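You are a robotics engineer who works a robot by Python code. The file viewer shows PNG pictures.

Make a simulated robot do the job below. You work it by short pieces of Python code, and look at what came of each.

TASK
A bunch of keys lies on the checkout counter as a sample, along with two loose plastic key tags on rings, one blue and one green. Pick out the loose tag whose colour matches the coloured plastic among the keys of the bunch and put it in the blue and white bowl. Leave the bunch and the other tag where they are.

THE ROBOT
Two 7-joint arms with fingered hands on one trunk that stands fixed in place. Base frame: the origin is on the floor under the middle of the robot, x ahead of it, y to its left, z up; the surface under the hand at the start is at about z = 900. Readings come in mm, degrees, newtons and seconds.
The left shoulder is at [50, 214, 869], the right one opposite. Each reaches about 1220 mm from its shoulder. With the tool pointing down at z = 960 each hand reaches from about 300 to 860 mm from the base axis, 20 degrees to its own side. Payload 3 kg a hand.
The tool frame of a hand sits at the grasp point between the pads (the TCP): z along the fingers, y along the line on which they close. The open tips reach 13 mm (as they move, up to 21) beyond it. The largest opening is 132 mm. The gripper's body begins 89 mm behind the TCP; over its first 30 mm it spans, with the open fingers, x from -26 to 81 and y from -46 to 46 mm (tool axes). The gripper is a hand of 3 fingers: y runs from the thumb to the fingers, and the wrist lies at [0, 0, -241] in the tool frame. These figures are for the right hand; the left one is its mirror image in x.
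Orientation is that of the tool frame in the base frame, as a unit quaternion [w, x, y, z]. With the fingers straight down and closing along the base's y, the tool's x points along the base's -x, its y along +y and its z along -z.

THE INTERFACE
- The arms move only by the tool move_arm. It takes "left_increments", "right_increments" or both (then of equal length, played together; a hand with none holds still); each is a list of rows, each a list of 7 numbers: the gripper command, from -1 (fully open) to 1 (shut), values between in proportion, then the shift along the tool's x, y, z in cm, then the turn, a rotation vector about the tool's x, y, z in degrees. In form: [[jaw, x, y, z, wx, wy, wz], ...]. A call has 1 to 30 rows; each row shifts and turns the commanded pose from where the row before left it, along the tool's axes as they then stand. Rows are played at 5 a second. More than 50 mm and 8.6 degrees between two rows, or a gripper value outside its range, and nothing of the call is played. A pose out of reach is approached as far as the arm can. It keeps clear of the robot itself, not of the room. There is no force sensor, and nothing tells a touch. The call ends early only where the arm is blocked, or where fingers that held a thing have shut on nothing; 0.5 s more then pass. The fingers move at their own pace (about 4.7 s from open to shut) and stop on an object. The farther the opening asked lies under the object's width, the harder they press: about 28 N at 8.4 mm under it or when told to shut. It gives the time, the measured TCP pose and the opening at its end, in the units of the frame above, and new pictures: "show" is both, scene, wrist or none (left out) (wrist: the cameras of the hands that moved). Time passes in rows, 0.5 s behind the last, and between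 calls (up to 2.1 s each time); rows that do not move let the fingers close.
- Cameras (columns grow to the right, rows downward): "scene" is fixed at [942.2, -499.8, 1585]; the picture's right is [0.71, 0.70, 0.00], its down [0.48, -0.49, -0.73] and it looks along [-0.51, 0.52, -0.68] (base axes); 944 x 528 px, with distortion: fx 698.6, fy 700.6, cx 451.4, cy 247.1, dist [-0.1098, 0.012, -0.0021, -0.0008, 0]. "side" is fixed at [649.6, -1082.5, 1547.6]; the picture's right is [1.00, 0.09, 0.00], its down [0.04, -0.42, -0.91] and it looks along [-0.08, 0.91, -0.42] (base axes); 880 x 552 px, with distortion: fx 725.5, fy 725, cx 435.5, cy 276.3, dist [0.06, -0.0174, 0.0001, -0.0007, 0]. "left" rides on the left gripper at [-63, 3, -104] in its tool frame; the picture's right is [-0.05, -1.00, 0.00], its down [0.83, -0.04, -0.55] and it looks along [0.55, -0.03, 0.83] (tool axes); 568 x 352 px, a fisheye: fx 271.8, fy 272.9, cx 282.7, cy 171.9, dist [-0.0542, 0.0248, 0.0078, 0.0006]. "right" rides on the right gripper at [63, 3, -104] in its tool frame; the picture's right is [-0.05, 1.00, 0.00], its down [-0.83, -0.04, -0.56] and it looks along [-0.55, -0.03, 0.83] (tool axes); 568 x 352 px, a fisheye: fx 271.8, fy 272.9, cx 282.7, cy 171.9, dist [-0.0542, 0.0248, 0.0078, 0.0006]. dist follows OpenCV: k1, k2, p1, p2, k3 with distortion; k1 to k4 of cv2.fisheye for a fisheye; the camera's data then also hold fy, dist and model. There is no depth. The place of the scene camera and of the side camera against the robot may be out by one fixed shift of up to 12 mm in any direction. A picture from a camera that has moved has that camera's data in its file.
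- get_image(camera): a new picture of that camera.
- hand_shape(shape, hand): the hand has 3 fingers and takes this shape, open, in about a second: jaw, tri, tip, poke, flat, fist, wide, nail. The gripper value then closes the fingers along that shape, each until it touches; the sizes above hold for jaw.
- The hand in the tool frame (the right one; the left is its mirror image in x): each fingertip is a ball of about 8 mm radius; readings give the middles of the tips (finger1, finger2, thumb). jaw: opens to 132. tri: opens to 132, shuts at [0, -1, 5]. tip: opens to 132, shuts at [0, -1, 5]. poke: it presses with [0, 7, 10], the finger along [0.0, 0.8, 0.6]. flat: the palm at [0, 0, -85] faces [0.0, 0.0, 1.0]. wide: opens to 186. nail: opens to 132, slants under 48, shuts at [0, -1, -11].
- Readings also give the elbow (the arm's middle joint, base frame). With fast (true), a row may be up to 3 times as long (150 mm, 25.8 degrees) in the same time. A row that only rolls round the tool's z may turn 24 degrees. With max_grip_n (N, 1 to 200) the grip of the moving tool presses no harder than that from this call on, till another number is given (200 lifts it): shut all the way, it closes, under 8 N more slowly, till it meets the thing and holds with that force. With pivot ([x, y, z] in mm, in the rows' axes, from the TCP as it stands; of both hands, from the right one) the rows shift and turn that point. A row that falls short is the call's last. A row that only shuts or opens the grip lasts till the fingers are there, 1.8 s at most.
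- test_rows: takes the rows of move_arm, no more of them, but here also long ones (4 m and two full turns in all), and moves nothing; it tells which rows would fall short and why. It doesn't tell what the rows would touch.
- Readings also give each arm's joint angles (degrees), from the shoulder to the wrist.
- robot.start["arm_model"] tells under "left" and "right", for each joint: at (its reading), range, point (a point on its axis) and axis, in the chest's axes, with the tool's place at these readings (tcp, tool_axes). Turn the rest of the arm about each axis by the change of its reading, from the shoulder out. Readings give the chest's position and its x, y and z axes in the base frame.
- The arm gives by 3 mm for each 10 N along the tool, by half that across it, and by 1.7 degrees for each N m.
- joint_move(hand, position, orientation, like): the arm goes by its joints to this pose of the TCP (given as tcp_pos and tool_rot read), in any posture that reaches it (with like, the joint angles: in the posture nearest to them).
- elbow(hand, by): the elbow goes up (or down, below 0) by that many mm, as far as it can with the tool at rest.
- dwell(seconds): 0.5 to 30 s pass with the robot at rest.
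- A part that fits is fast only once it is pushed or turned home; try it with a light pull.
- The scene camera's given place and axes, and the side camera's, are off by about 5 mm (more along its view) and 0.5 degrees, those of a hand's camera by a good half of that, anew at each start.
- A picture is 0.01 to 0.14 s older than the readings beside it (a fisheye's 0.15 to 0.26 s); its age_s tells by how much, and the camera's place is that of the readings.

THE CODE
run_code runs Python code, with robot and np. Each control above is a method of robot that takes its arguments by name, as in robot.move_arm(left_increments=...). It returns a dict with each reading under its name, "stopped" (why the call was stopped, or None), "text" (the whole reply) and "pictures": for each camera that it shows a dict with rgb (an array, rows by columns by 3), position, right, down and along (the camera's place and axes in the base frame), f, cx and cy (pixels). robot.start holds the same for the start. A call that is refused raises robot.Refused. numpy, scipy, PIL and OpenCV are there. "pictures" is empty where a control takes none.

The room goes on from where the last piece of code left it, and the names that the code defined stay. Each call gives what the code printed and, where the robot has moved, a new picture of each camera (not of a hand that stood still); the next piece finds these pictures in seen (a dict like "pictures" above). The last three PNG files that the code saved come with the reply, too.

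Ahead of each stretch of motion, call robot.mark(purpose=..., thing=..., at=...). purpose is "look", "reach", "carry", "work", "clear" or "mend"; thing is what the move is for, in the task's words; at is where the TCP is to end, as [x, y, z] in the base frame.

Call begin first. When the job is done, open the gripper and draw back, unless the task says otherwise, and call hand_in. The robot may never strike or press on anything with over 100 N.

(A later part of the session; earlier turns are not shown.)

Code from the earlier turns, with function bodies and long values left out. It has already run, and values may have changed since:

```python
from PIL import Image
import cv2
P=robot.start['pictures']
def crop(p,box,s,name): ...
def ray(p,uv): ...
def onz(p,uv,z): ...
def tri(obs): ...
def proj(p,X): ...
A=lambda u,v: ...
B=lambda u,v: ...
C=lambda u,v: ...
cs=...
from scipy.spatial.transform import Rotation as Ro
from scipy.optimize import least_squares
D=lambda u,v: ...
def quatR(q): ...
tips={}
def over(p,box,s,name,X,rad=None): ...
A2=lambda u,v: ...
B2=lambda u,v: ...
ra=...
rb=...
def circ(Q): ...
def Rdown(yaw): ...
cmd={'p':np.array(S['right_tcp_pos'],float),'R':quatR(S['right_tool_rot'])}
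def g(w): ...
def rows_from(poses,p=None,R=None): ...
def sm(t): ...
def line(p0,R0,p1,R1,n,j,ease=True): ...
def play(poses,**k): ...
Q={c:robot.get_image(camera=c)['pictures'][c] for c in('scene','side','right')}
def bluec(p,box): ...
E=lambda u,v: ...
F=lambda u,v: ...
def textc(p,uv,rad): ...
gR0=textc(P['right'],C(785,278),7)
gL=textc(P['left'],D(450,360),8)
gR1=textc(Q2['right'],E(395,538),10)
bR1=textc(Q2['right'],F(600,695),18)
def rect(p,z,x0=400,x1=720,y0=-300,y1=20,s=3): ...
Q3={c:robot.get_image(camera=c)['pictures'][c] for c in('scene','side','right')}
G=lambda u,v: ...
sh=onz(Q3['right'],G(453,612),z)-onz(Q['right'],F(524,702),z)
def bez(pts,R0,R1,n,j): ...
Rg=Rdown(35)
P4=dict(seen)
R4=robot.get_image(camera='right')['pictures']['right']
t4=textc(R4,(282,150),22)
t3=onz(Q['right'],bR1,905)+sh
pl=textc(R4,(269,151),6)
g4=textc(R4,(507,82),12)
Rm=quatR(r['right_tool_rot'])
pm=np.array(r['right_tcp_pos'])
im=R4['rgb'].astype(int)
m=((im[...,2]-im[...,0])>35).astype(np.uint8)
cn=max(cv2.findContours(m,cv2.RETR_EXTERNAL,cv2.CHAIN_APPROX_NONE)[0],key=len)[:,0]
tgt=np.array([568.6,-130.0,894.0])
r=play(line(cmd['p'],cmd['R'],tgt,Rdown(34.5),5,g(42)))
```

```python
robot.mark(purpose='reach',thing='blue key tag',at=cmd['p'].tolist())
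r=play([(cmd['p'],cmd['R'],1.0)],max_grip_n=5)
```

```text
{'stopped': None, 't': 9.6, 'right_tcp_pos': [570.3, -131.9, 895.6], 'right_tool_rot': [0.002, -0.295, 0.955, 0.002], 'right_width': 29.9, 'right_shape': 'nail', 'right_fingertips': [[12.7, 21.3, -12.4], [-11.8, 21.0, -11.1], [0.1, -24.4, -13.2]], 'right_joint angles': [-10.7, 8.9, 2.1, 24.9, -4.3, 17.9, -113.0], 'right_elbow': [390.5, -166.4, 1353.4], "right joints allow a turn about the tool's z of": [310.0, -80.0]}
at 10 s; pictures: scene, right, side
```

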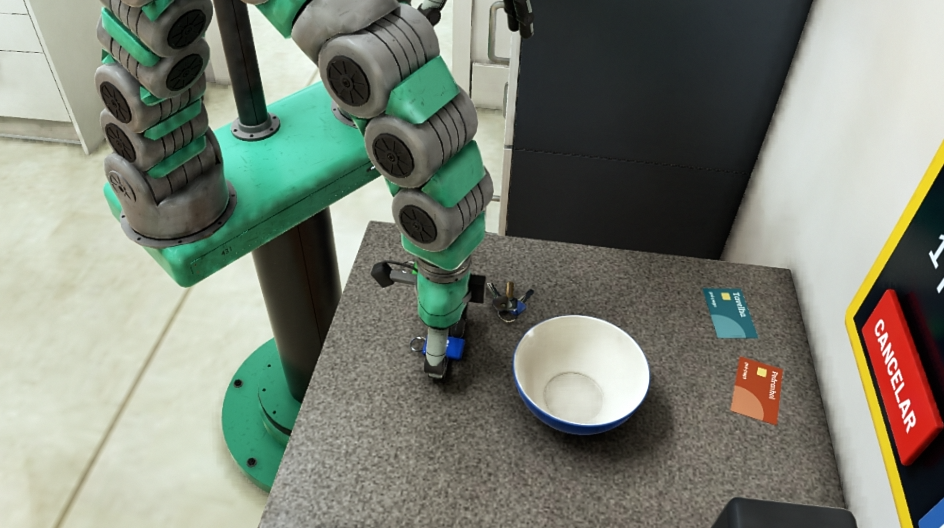

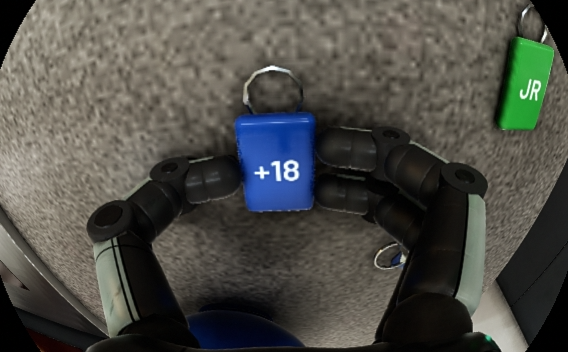

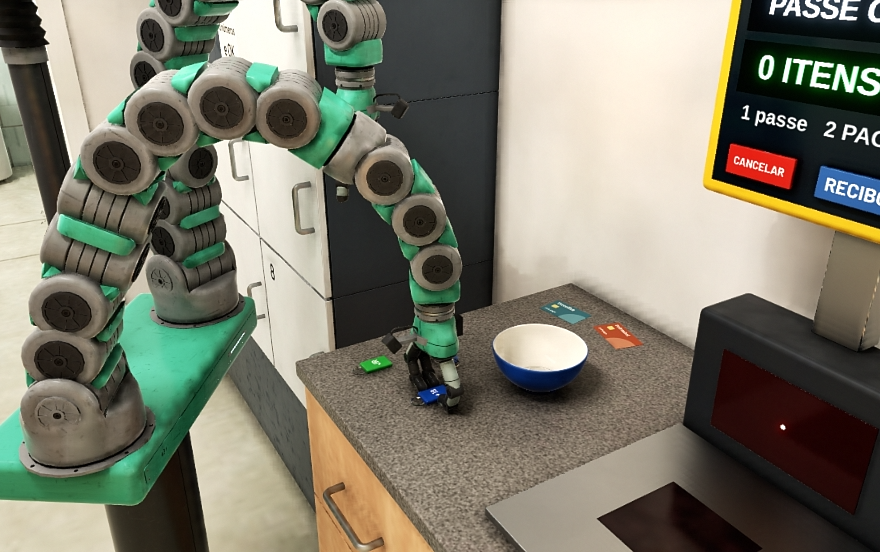

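```python
def adj(p,x):
    q=dict(p);R=Ro.from_rotvec(np.radians(x[3:]));q['position']=p['position']+x[:3]
    for k in('right','down','along'):q[k]=R.apply(p[k])
    return q
W={k:onz(P['right'],v[2],904.5)+[1.5,1,0] for k,v in cs.items()}
sc_pts=[(W[k],cs[k][0]) for k in cs]+[(tips['right'][2],(130+113/3,652/3)),(tips['right'][1],(130+582/3,499/3)),(tips['left'][2],(130+853/3,185/3)),(tips['left'][0],(130+1190/3,96/3)),(tips['left'][1],(130+1153/3,77/3))]
sd_pts=[(W[k],cs[k][1]) for k in cs]+[(tips['right'][2],(280+122/5,130+860/5)),(tips['right'][1],(280+412/5,130+622/5)),(tips['right'][0],(280+330/5,130+611/5)),(tips['left'][0],(280+518/5,130+207/5)),(tips['left'][1],(280+453/5,130+202/5))]
cal={}
for n,pts in(('scene',sc_pts),('side',sd_pts)):
    X=np.array([a for a,b in pts]);U=np.array([b for a,b in pts])
    s=least_squares(lambda x:np.r_[(proj(adj(P[n],x),X)-U).ravel(),x[:3]/9,x[3:]/.5],np.zeros(6));cal[n]=adj(P[n],s.x);print(n,s.x,np.abs(s.fun[:-6]).mean())
for z in(955,960,965,970):
    print(z,circ(np.array([onz(cal['scene'],u,z) for u in ra])),circ(np.array([onz(cal['side'],u,z) for u in rb])))
fl=[A2(*x) for x in[(323,600),(350,525),(410,480),(490,465),(580,490),(650,545),(680,630),(655,715),(350,690)]]
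for z in(900,905,910,915): print(z,circ(np.array([onz(cal['scene'],u,z) for u in fl])))
th=np.linspace(0,2*np.pi,60)
over(Q3['right'],(170,260,380,352),5,'a.png',np.c_[728+74*np.cos(th),-75+74*np.sin(th),np.full(60,964)])
```

```text
scene [ 3.6 -3.3  1.4 -0.7 -0.7 -0.1] 0.5554792443433091
side [ 4.  -2.7  6.4 -0.4  0.5 -0.3] 0.3518576207481706
955 (array([726.5, -74.3]), np.float64(75.0), np.float64(0.4)) (array([733.2, -61.8]), np.float64(74.5), np.float64(0.9))
960 (array([728.2, -77.7]), np.float64(74.4), np.float64(0.4)) (array([732.5, -70.4]), np.float64(73.9), np.float64(0.9))
965 (array([729.9, -81.1]), np.float64(73.8), np.float64(0.4)) (array([731.9, -78.9]), np.float64(73.2), np.float64(0.8))
970 (array([731.7, -84.5]), np.float64(73.2), np.float64(0.4)) (array([731.2, -87.5]), np.float64(72.6), np.float64(0.8))
900 (array([727.7, -78.8]), np.float64(35.0), np.float64(0.3))
905 (array([729.3, -81.9]), np.float64(34.8), np.float64(0.3))
910 (array([730.9, -84.9]), np.float64(34.5), np.float64(0.3))
915 (array([732.5, -88. ]), np.float64(34.3), np.float64(0.3))
at 10 s; pictures: a.png
```

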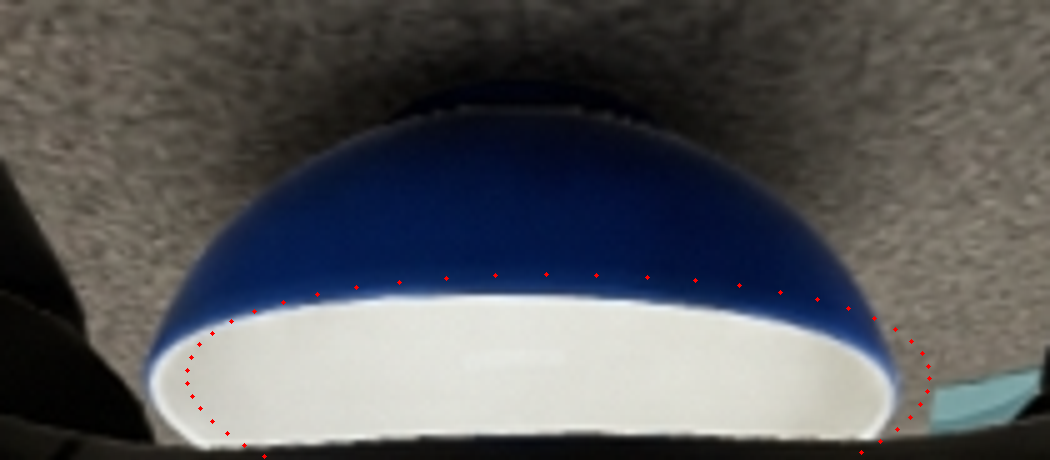

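```python
Rm=quatR(r['right_tool_rot']);pm=np.array(r['right_tcp_pos']);pc=seen['right']
for uv,x in(((168,168),9),((107,218),9),((391,135),21),((464,178),21)):
    o,d=ray(pc,uv);o=Rm.inv().apply(o-pm);d=Rm.inv().apply(d);print(o+d*(x-o[0])/d[0])
p0=cmd['p'].copy();R0=cmd['R']
tgt=np.array([733.,-80.,985.])
poses=[(p0+[0,0,h],R0,1.0) for h in(5,13,21,29)]
pts=[p0+[0,0,29],p0+[0,0,125],np.array([640,-110,1025.]),np.array([728,-82,1020.]),tgt]
def ev(t):
    q=pts
    while len(q)>1:q=[a+(b-a)*t for a,b in zip(q,q[1:])]
    return q[0]
T=np.linspace(0,1,400);X=np.array([ev(t) for t in T]);s=np.r_[0,np.cumsum(np.linalg.norm(np.diff(X,axis=0),axis=1))]
st=np.array([12,17,21,24,25,25,25,25,23,20,16,11,6.]);c=np.cumsum(st)/st.sum()*s[-1]
poses+=[(ev(np.interp(a,s,T)),R0,1.0) for a in c]
for q,_,_ in poses:print(q,round(np.hypot(q[0]-731,q[1]+82)))
tr=robot.test_rows(right_increments=rows_from(poses))['text'];print(tr)
if 'every row is in reach' in tr:
    robot.mark(purpose='carry',thing='blue key tag',at=tgt.tolist())
    r=play(poses)
```

```text
[  9.  -43.6 -19.2]
[  9.  -58.  -49.5]
[ 21.   41.9 -23.1]
[ 21.   57.  -50.9]
[ 568.6 -130.   899. ] 169
[ 568.6 -130.   907. ] 169
[ 568.6 -130.   915. ] 169
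[ 568.6 -130.   923. ] 169
[ 569.  -129.9  934.4] 169
[ 571.2 -129.3  950.4] 167
[ 577.4 -127.5  969.2] 160
[ 589.9 -123.9  987.9] 147
[ 608.2 -118.5 1001.9] 128
[ 629.5 -112.2 1010.2] 106
[ 651.9 -105.4 1014.1] 83
[ 674.6  -98.5 1014.3] 59
[ 695.3  -92.1 1011.5] 37
[ 712.7  -86.6 1006.1] 19
[725.1 -82.6 998.4] 6
[731.4 -80.6 990.4] 1
[733. -80. 985.] 3
every row is in reach
right fingertips at the last pose, as now bent (base frame): [[711.0, -69.0, 997.0], [731.0, -56.0, 996.0], [747.0, -100.0, 998.0]]
{'stopped': None, 't': 13.4, 'right_tcp_pos': [732.8, -80.1, 984.4], 'right_tool_rot': [-0.002, -0.295, 0.956, 0.0], 'right_width': 27.7, 'right_shape': 'nail', 'right_fingertips': [[11.3, 21.4, -10.4], [-11.9, 21.3, -10.6], [-0.3, -24.3, -11.7]], 'right_joint angles': [-14.5, 16.9, 2.3, 8.7, -2.9, 31.5, -113.5], 'right_elbow': [489.2, -124.7, 1314.7], "right joints allow a turn about the tool's z of": [290.0, -60.0]}
at 13 s; pictures: scene, right, side
```

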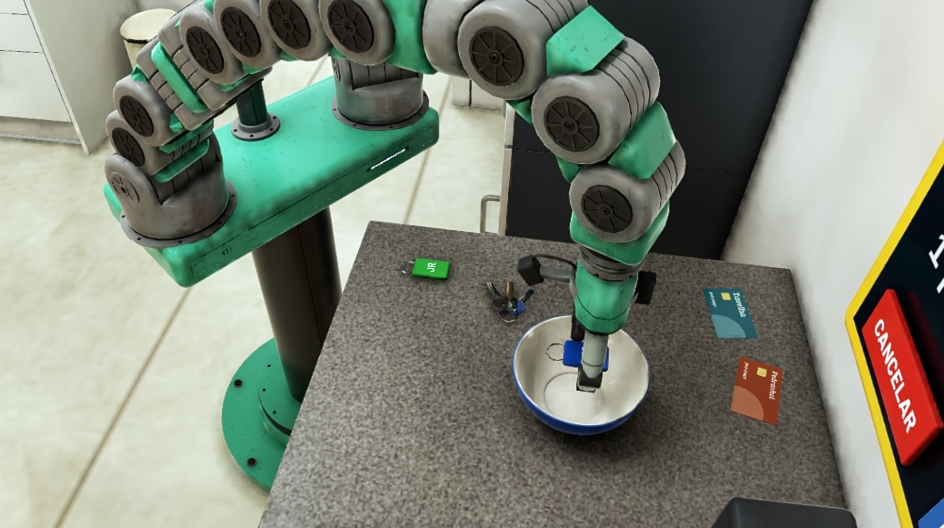

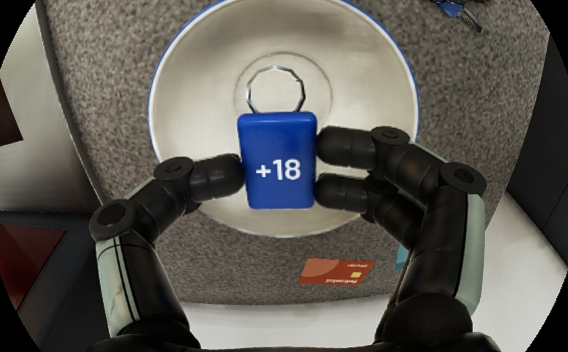

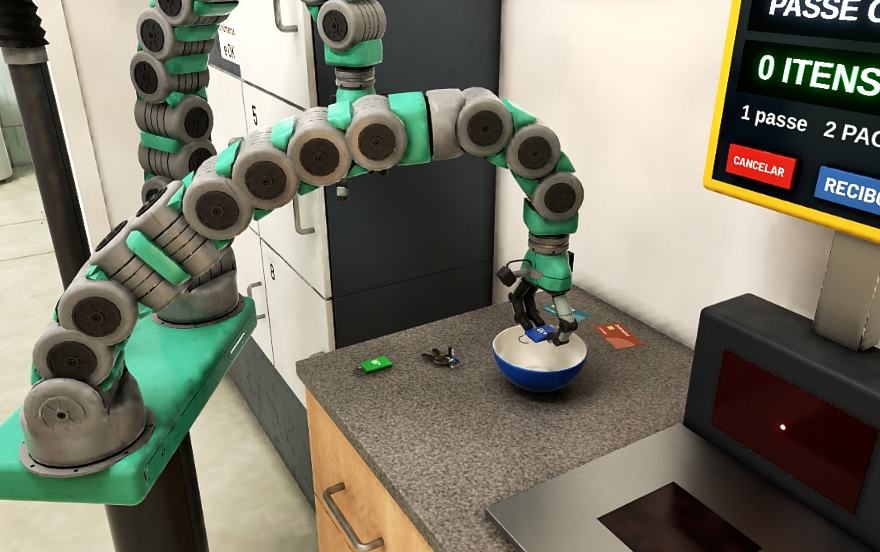

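```python
R5=robot.get_image(camera='right')['pictures']['right']
Rm=quatR(r['right_tool_rot']);pm=np.array(r['right_tcp_pos'])
im=rect(R5,967,631,831,-182,18,5).copy()
cv2.circle(im,(500,500),int(73.5*5),(255,0,0),1);cv2.circle(im,(500,500),int(70*5),(0,255,0),1)
Image.fromarray(im).save('a.png')
im=rect(R5,907,671,791,-142,-22,6).copy();cv2.circle(im,(360,360),int(34.7*6),(255,0,0),1);Image.fromarray(im).save('b.png')
crop(seen['side'],(480,250,610,400),7,'c.png')
```

```text
at 13 s; pictures: a.png, b.png, c.png
```

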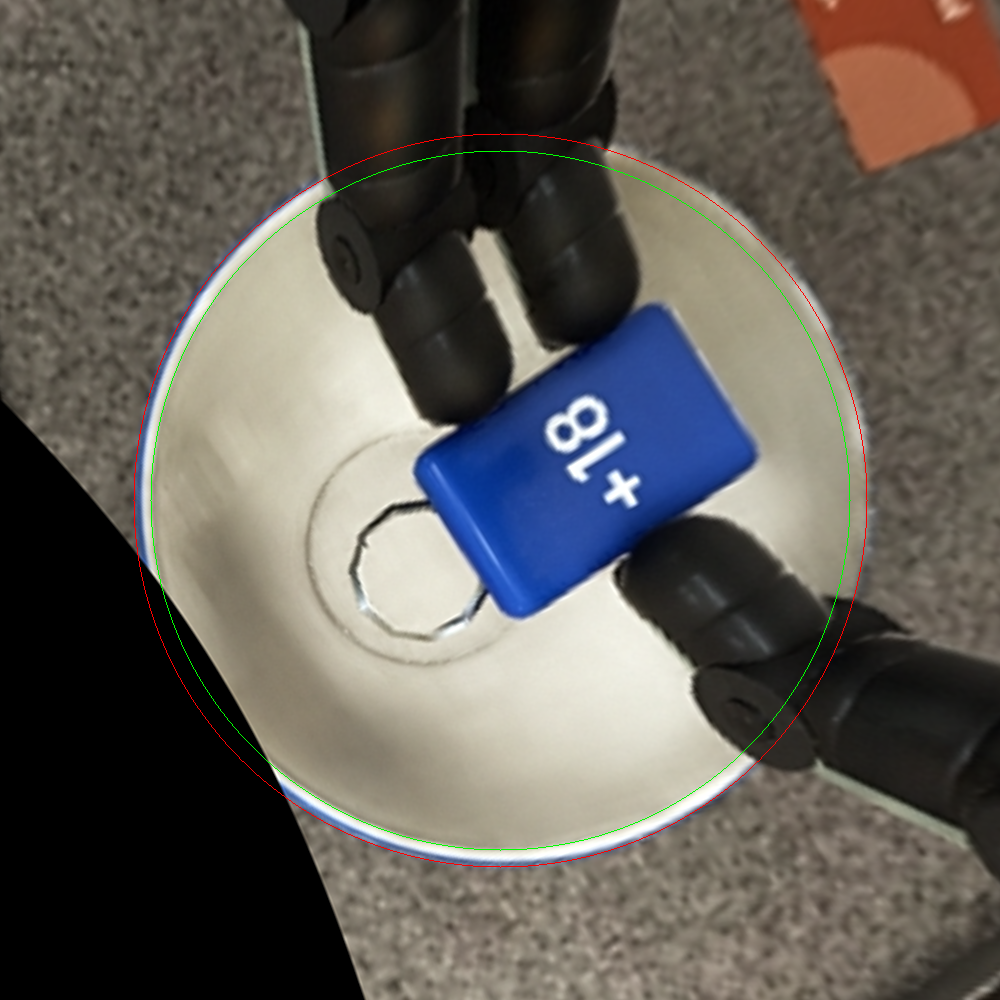

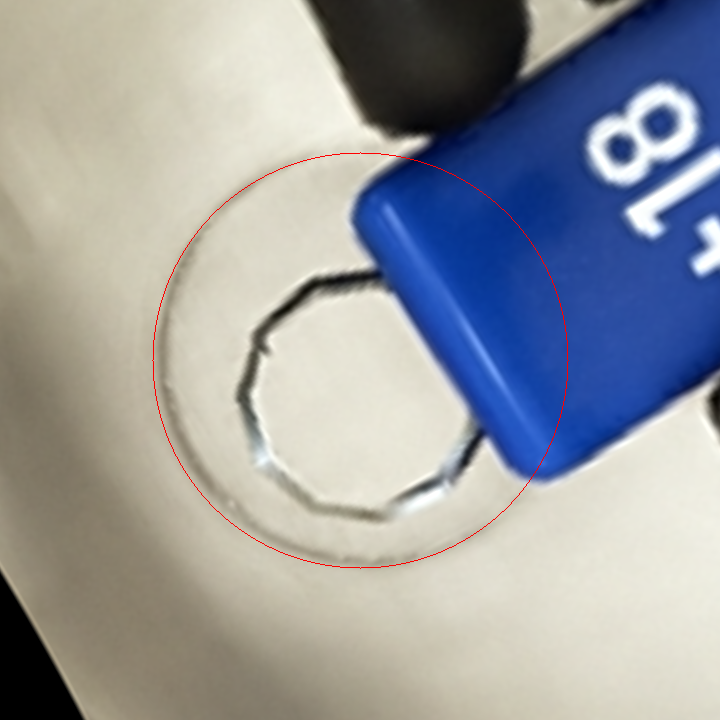

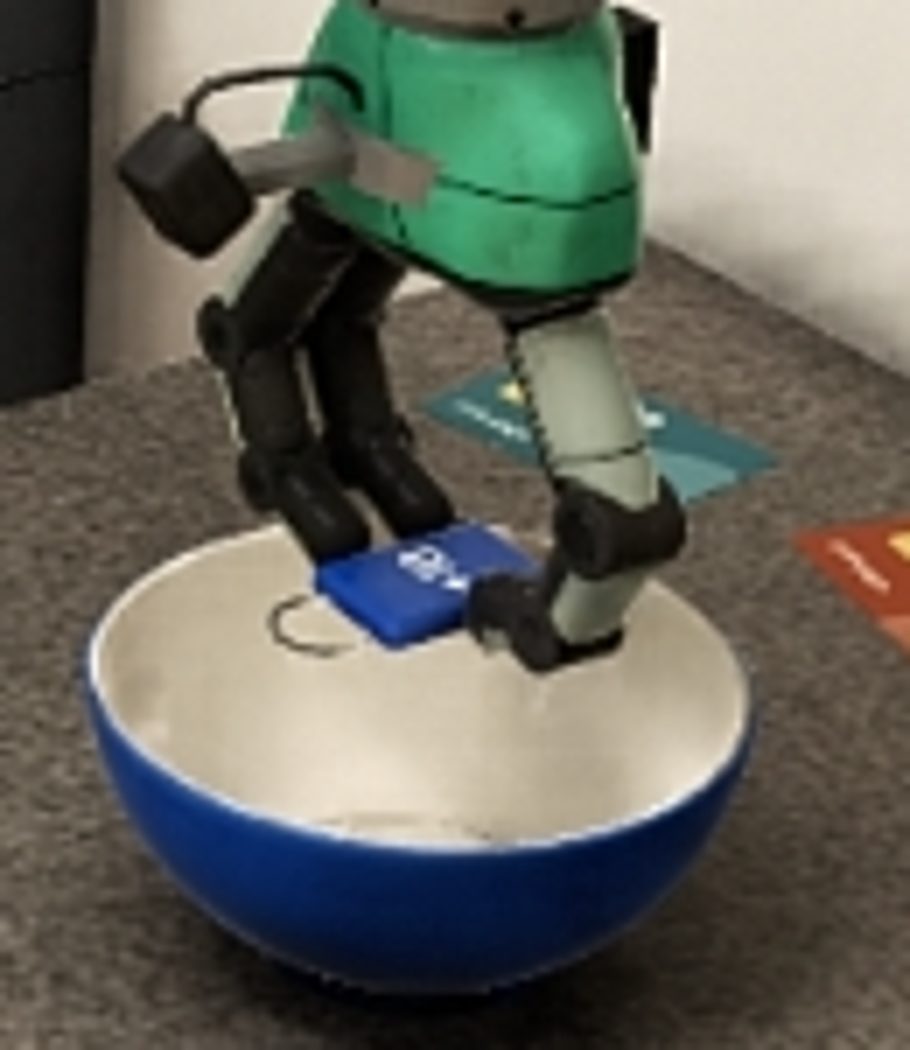

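```python
tgt=np.array([732.2,-82.3,921.])
robot.mark(purpose='carry',thing='blue key tag',at=tgt.tolist())
r=play(line(cmd['p'],cmd['R'],tgt,cmd['R'],8,1.0))
crop(robot.get_image(camera='side')['pictures']['side'],(480,270,610,400),7,'c.png')
```

```text
{'stopped': None, 't': 15.3, 'right_tcp_pos': [731.8, -83.4, 921.4], 'right_tool_rot': [-0.001, -0.296, 0.955, -0.001], 'right_width': 27.7, 'right_shape': 'nail', 'right_fingertips': [[11.3, 21.4, -10.4], [-11.9, 21.3, -10.6], [-0.3, -24.3, -11.7]], 'right_joint angles': [-14.1, 17.1, 2.3, 11.5, -3.1, 27.6, -113.4], 'right_elbow': [498.5, -125.5, 1291.8], "right joints allow a turn about the tool's z of": [280.0, -50.0]}
at 15 s; pictures: scene, right, side, c.png
```

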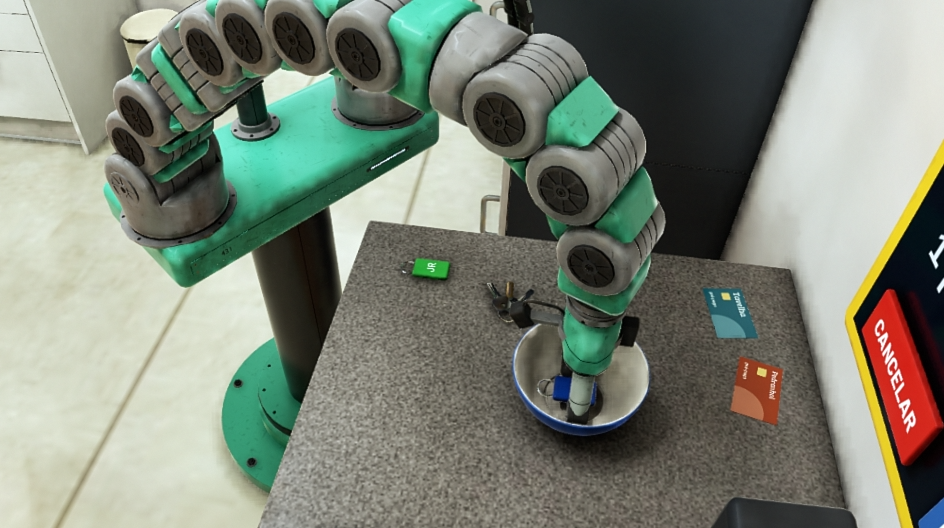

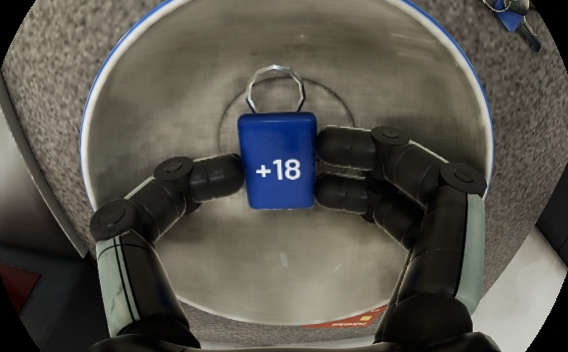

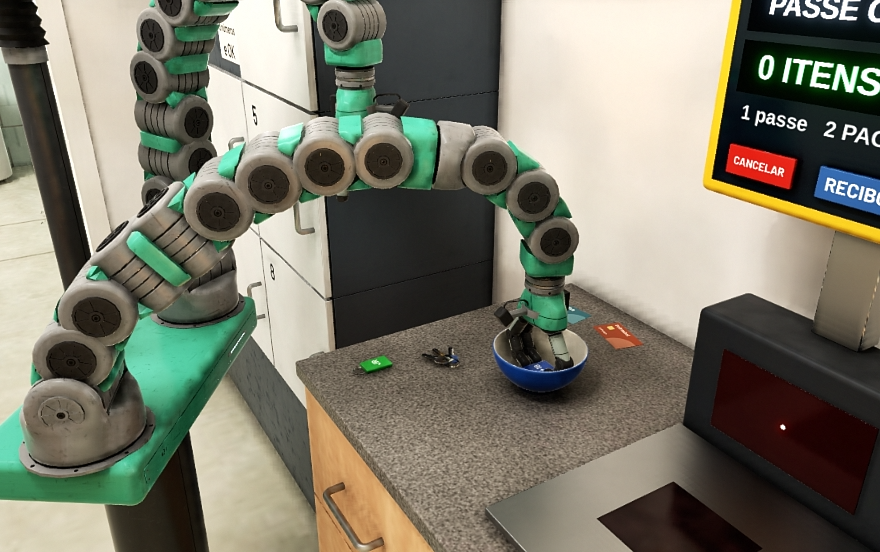

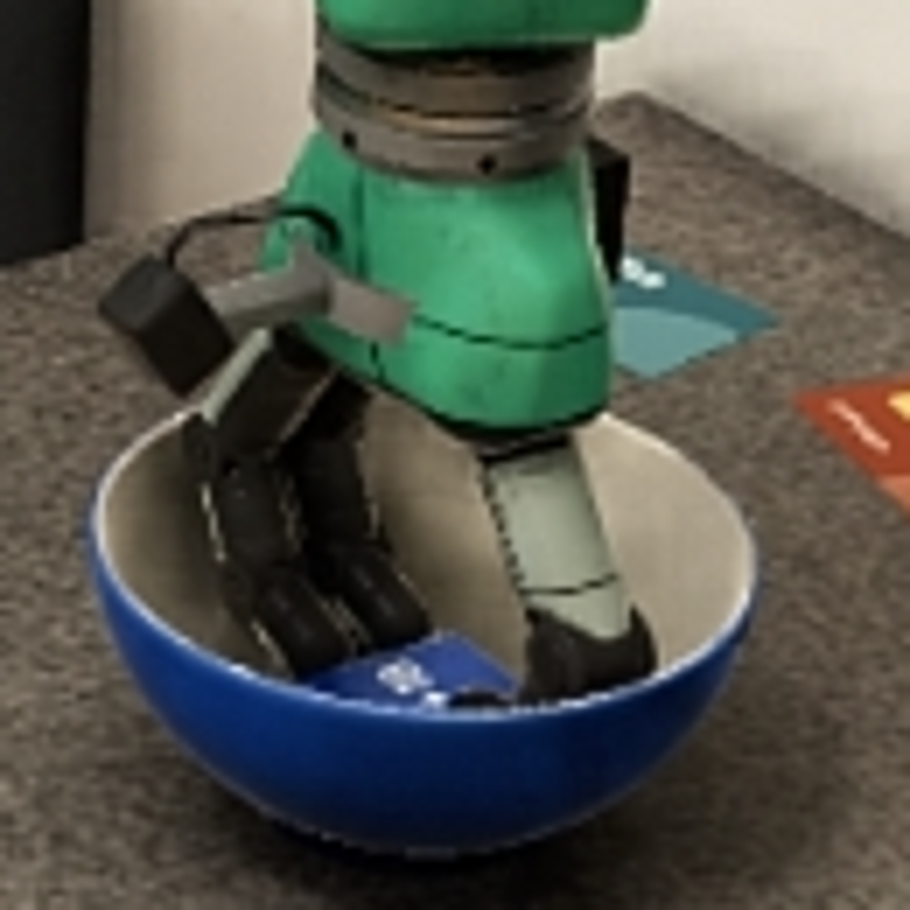

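```python
def shift(a,b,box):
    f=lambda p,m:p['rgb'][box[1]-m:box[3]+m,box[0]-m:box[2]+m].astype(np.float32)
    h=lambda I:cv2.resize(np.clip(I[...,2]-I[...,0],0,None),None,fx=4,fy=4,interpolation=cv2.INTER_CUBIC)
    _,mx,_,lo=cv2.minMaxLoc(cv2.matchTemplate(h(f(b,5)),h(f(a,0)),cv2.TM_CCOEFF_NORMED));return round(mx,2),lo[0]/4-5,lo[1]/4-5
print('bowl px shift',shift(P['side'],seen['side'],(490,373,595,396)),shift(P['scene'],seen['scene'],(505,405,660,440)))
robot.mark(purpose='clear',thing='blue key tag',at=cmd['p'].tolist())
r=play([(cmd['p'],cmd['R'],g(38))])
```

```text
bowl px shift (1.0, 0.5, 0.0) (0.99, 0.0, 1.25)
{'stopped': None, 't': 16.6, 'right_tcp_pos': [732.3, -83.4, 921.6], 'right_tool_rot': [-0.001, -0.296, 0.955, -0.001], 'right_width': 36.3, 'right_shape': 'nail', 'right_fingertips': [[12.2, 24.9, -11.4], [-12.1, 25.4, -10.7], [-0.2, -30.4, -11.3]], 'right_joint angles': [-14.1, 17.1, 2.3, 11.5, -3.0, 27.6, -113.4], 'right_elbow': [498.5, -125.5, 1291.8], "right joints allow a turn about the tool's z of": [280.0, -50.0]}
at 17 s; pictures: scene, right, side
```

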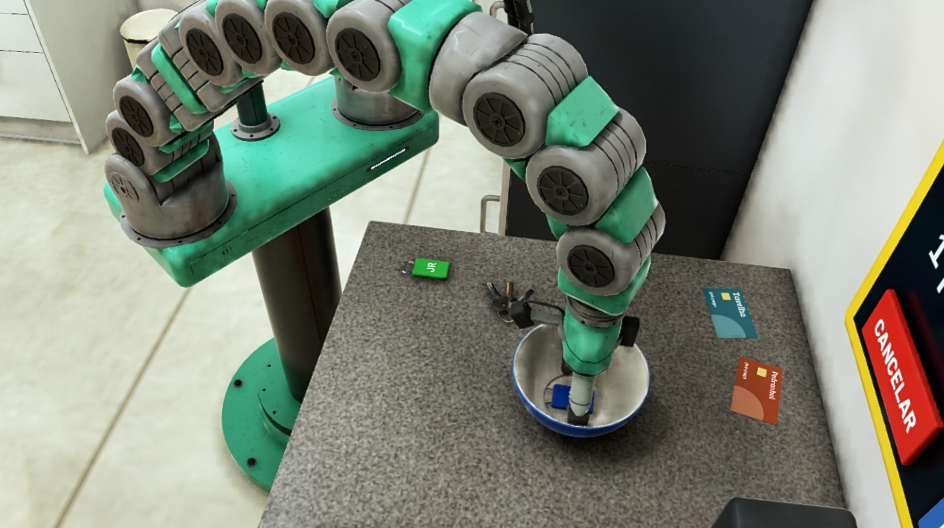

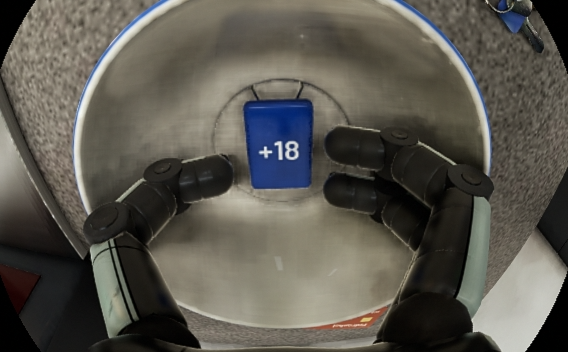

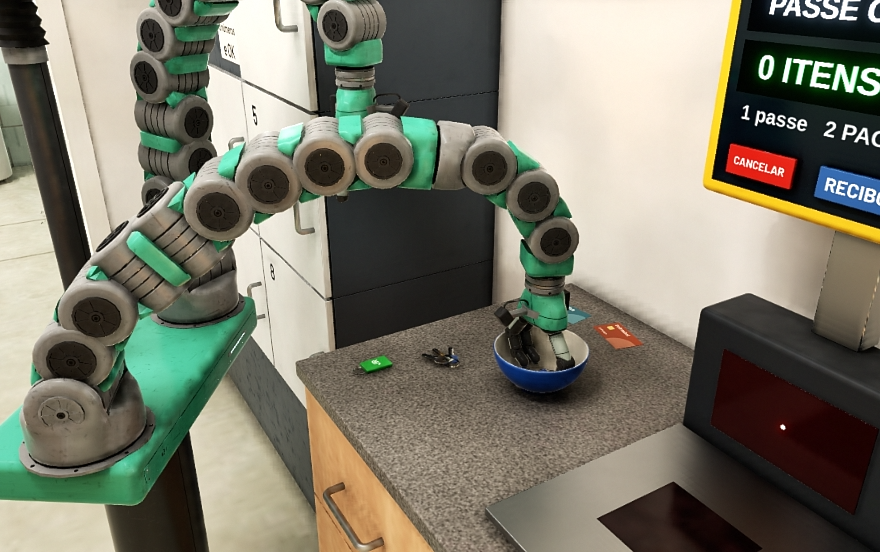

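```python
p0=cmd['p'].copy();R0=cmd['R'];tgt=np.array([620.,-190,1120])
poses=[(p0+[0,0,h],R0,g(38)) for h in(4,12,24,40,58,76)]
pts=[p0+[0,0,76],p0+[0,0,170],tgt]
X=np.array([ev(t) for t in T]);s=np.r_[0,np.cumsum(np.linalg.norm(np.diff(X,axis=0),axis=1))]
st=np.array([19,20,21,21,21,21,20,19,17,15,12,9,6,3.]);c=np.cumsum(st)/st.sum()*s[-1]
poses+=[(ev(np.interp(a,s,T)),R0,-1.0) for a in c]
tr=robot.test_rows(right_increments=rows_from(poses))['text'];print(tr)
if 'every row is in reach' in tr:
    robot.mark(purpose='clear',thing='blue key tag',at=tgt.tolist())
    r=play(poses,max_grip_n=200)
    Z={c:robot.get_image(camera=c)['pictures'][c] for c in('scene','side')}
    print('bowl px shift',shift(P['side'],Z['side'],(490,373,595,396)),shift(P['scene'],Z['scene'],(505,405,660,440)))
    crop(Z['scene'],(380,240,680,450),4,'a.png')
```

```text
every row is in reach
right fingertips at the last pose, as now bent (base frame): [[596.0, -177.0, 1131.0], [615.0, -162.0, 1131.0], [637.0, -215.0, 1131.0]]
{'stopped': None, 't': 20.9, 'right_tcp_pos': [621.5, -190.1, 1119.9], 'right_tool_rot': [0.0, -0.295, 0.955, 0.0], 'right_width': 131.8, 'right_shape': 'nail', 'right_fingertips': [[11.2, 74.9, 4.3], [-12.7, 73.5, 4.4], [0.5, -75.4, 4.0]], 'right_joint angles': [-8.4, 9.1, 3.7, 13.2, -6.7, 33.2, -120.5], 'right_elbow': [370.8, -206.1, 1430.8], "right joints allow a turn about the tool's z of": [300.0, -50.0]}
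bowl px shift (1.0, 1.5, 1.0) (0.87, -0.25, 3.25)
at 21 s; pictures: scene, right, side, a.png
```

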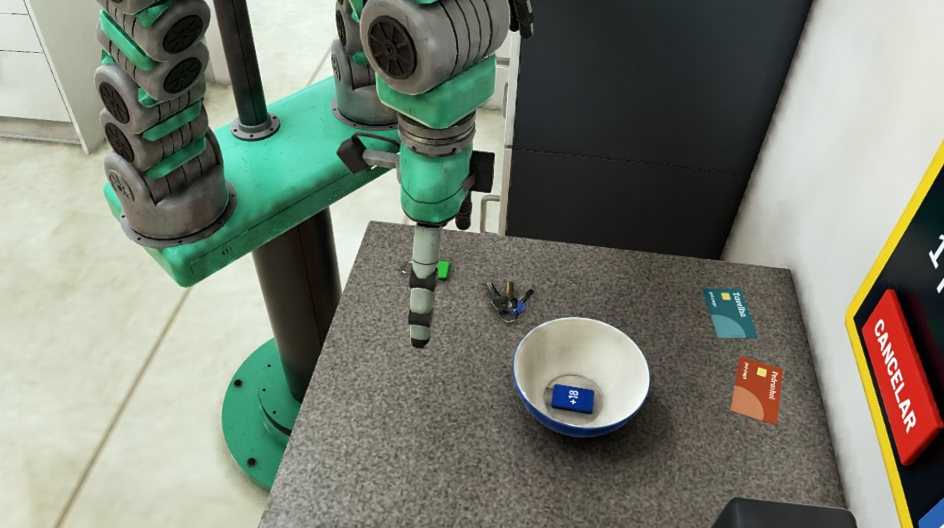

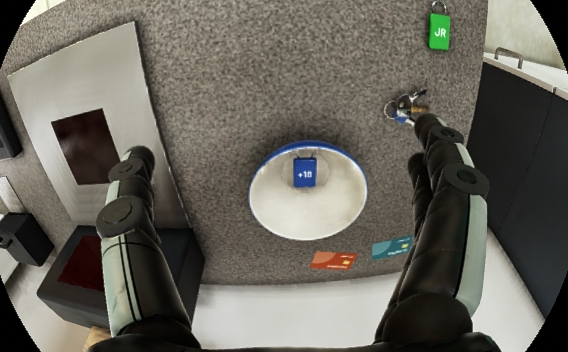

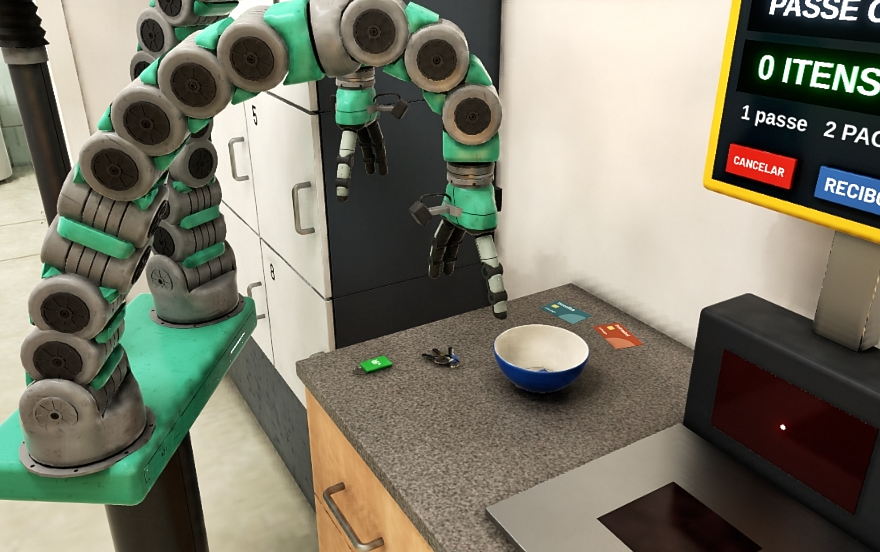

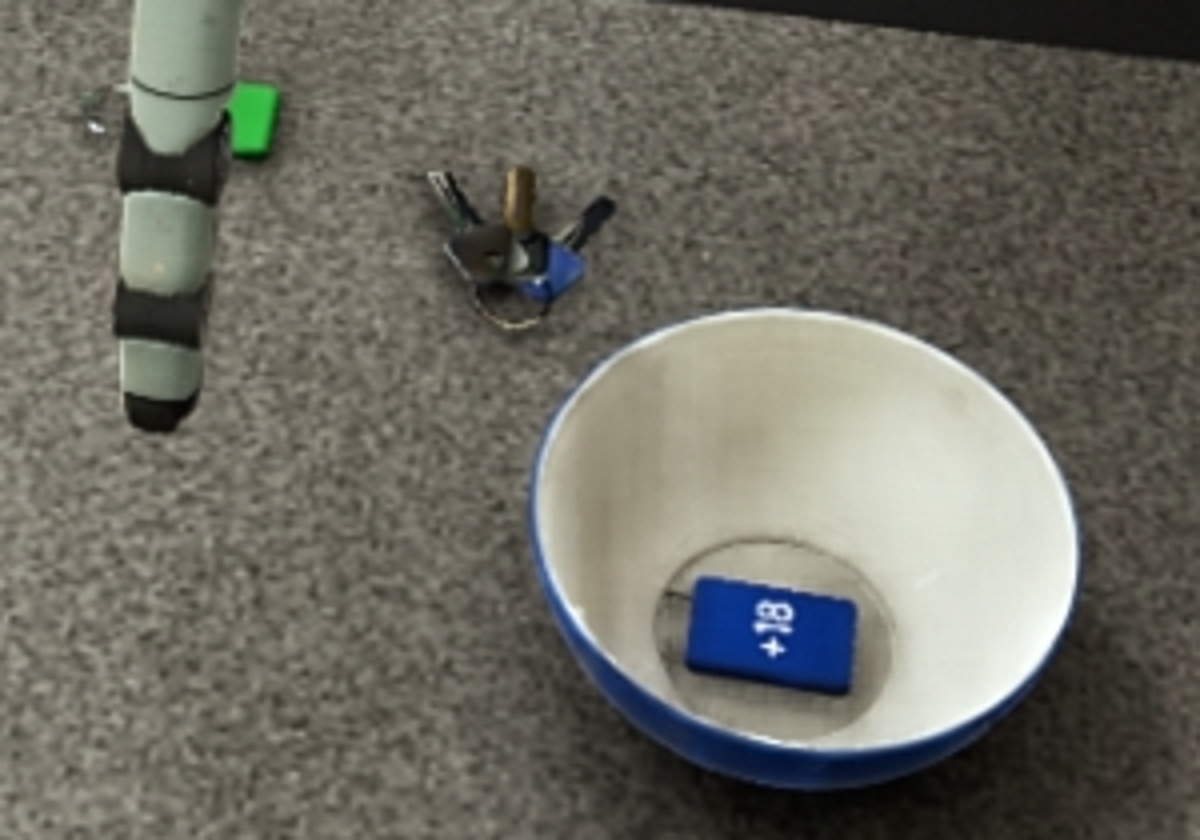

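Request:
hand_in()

```text
Handed in.
```

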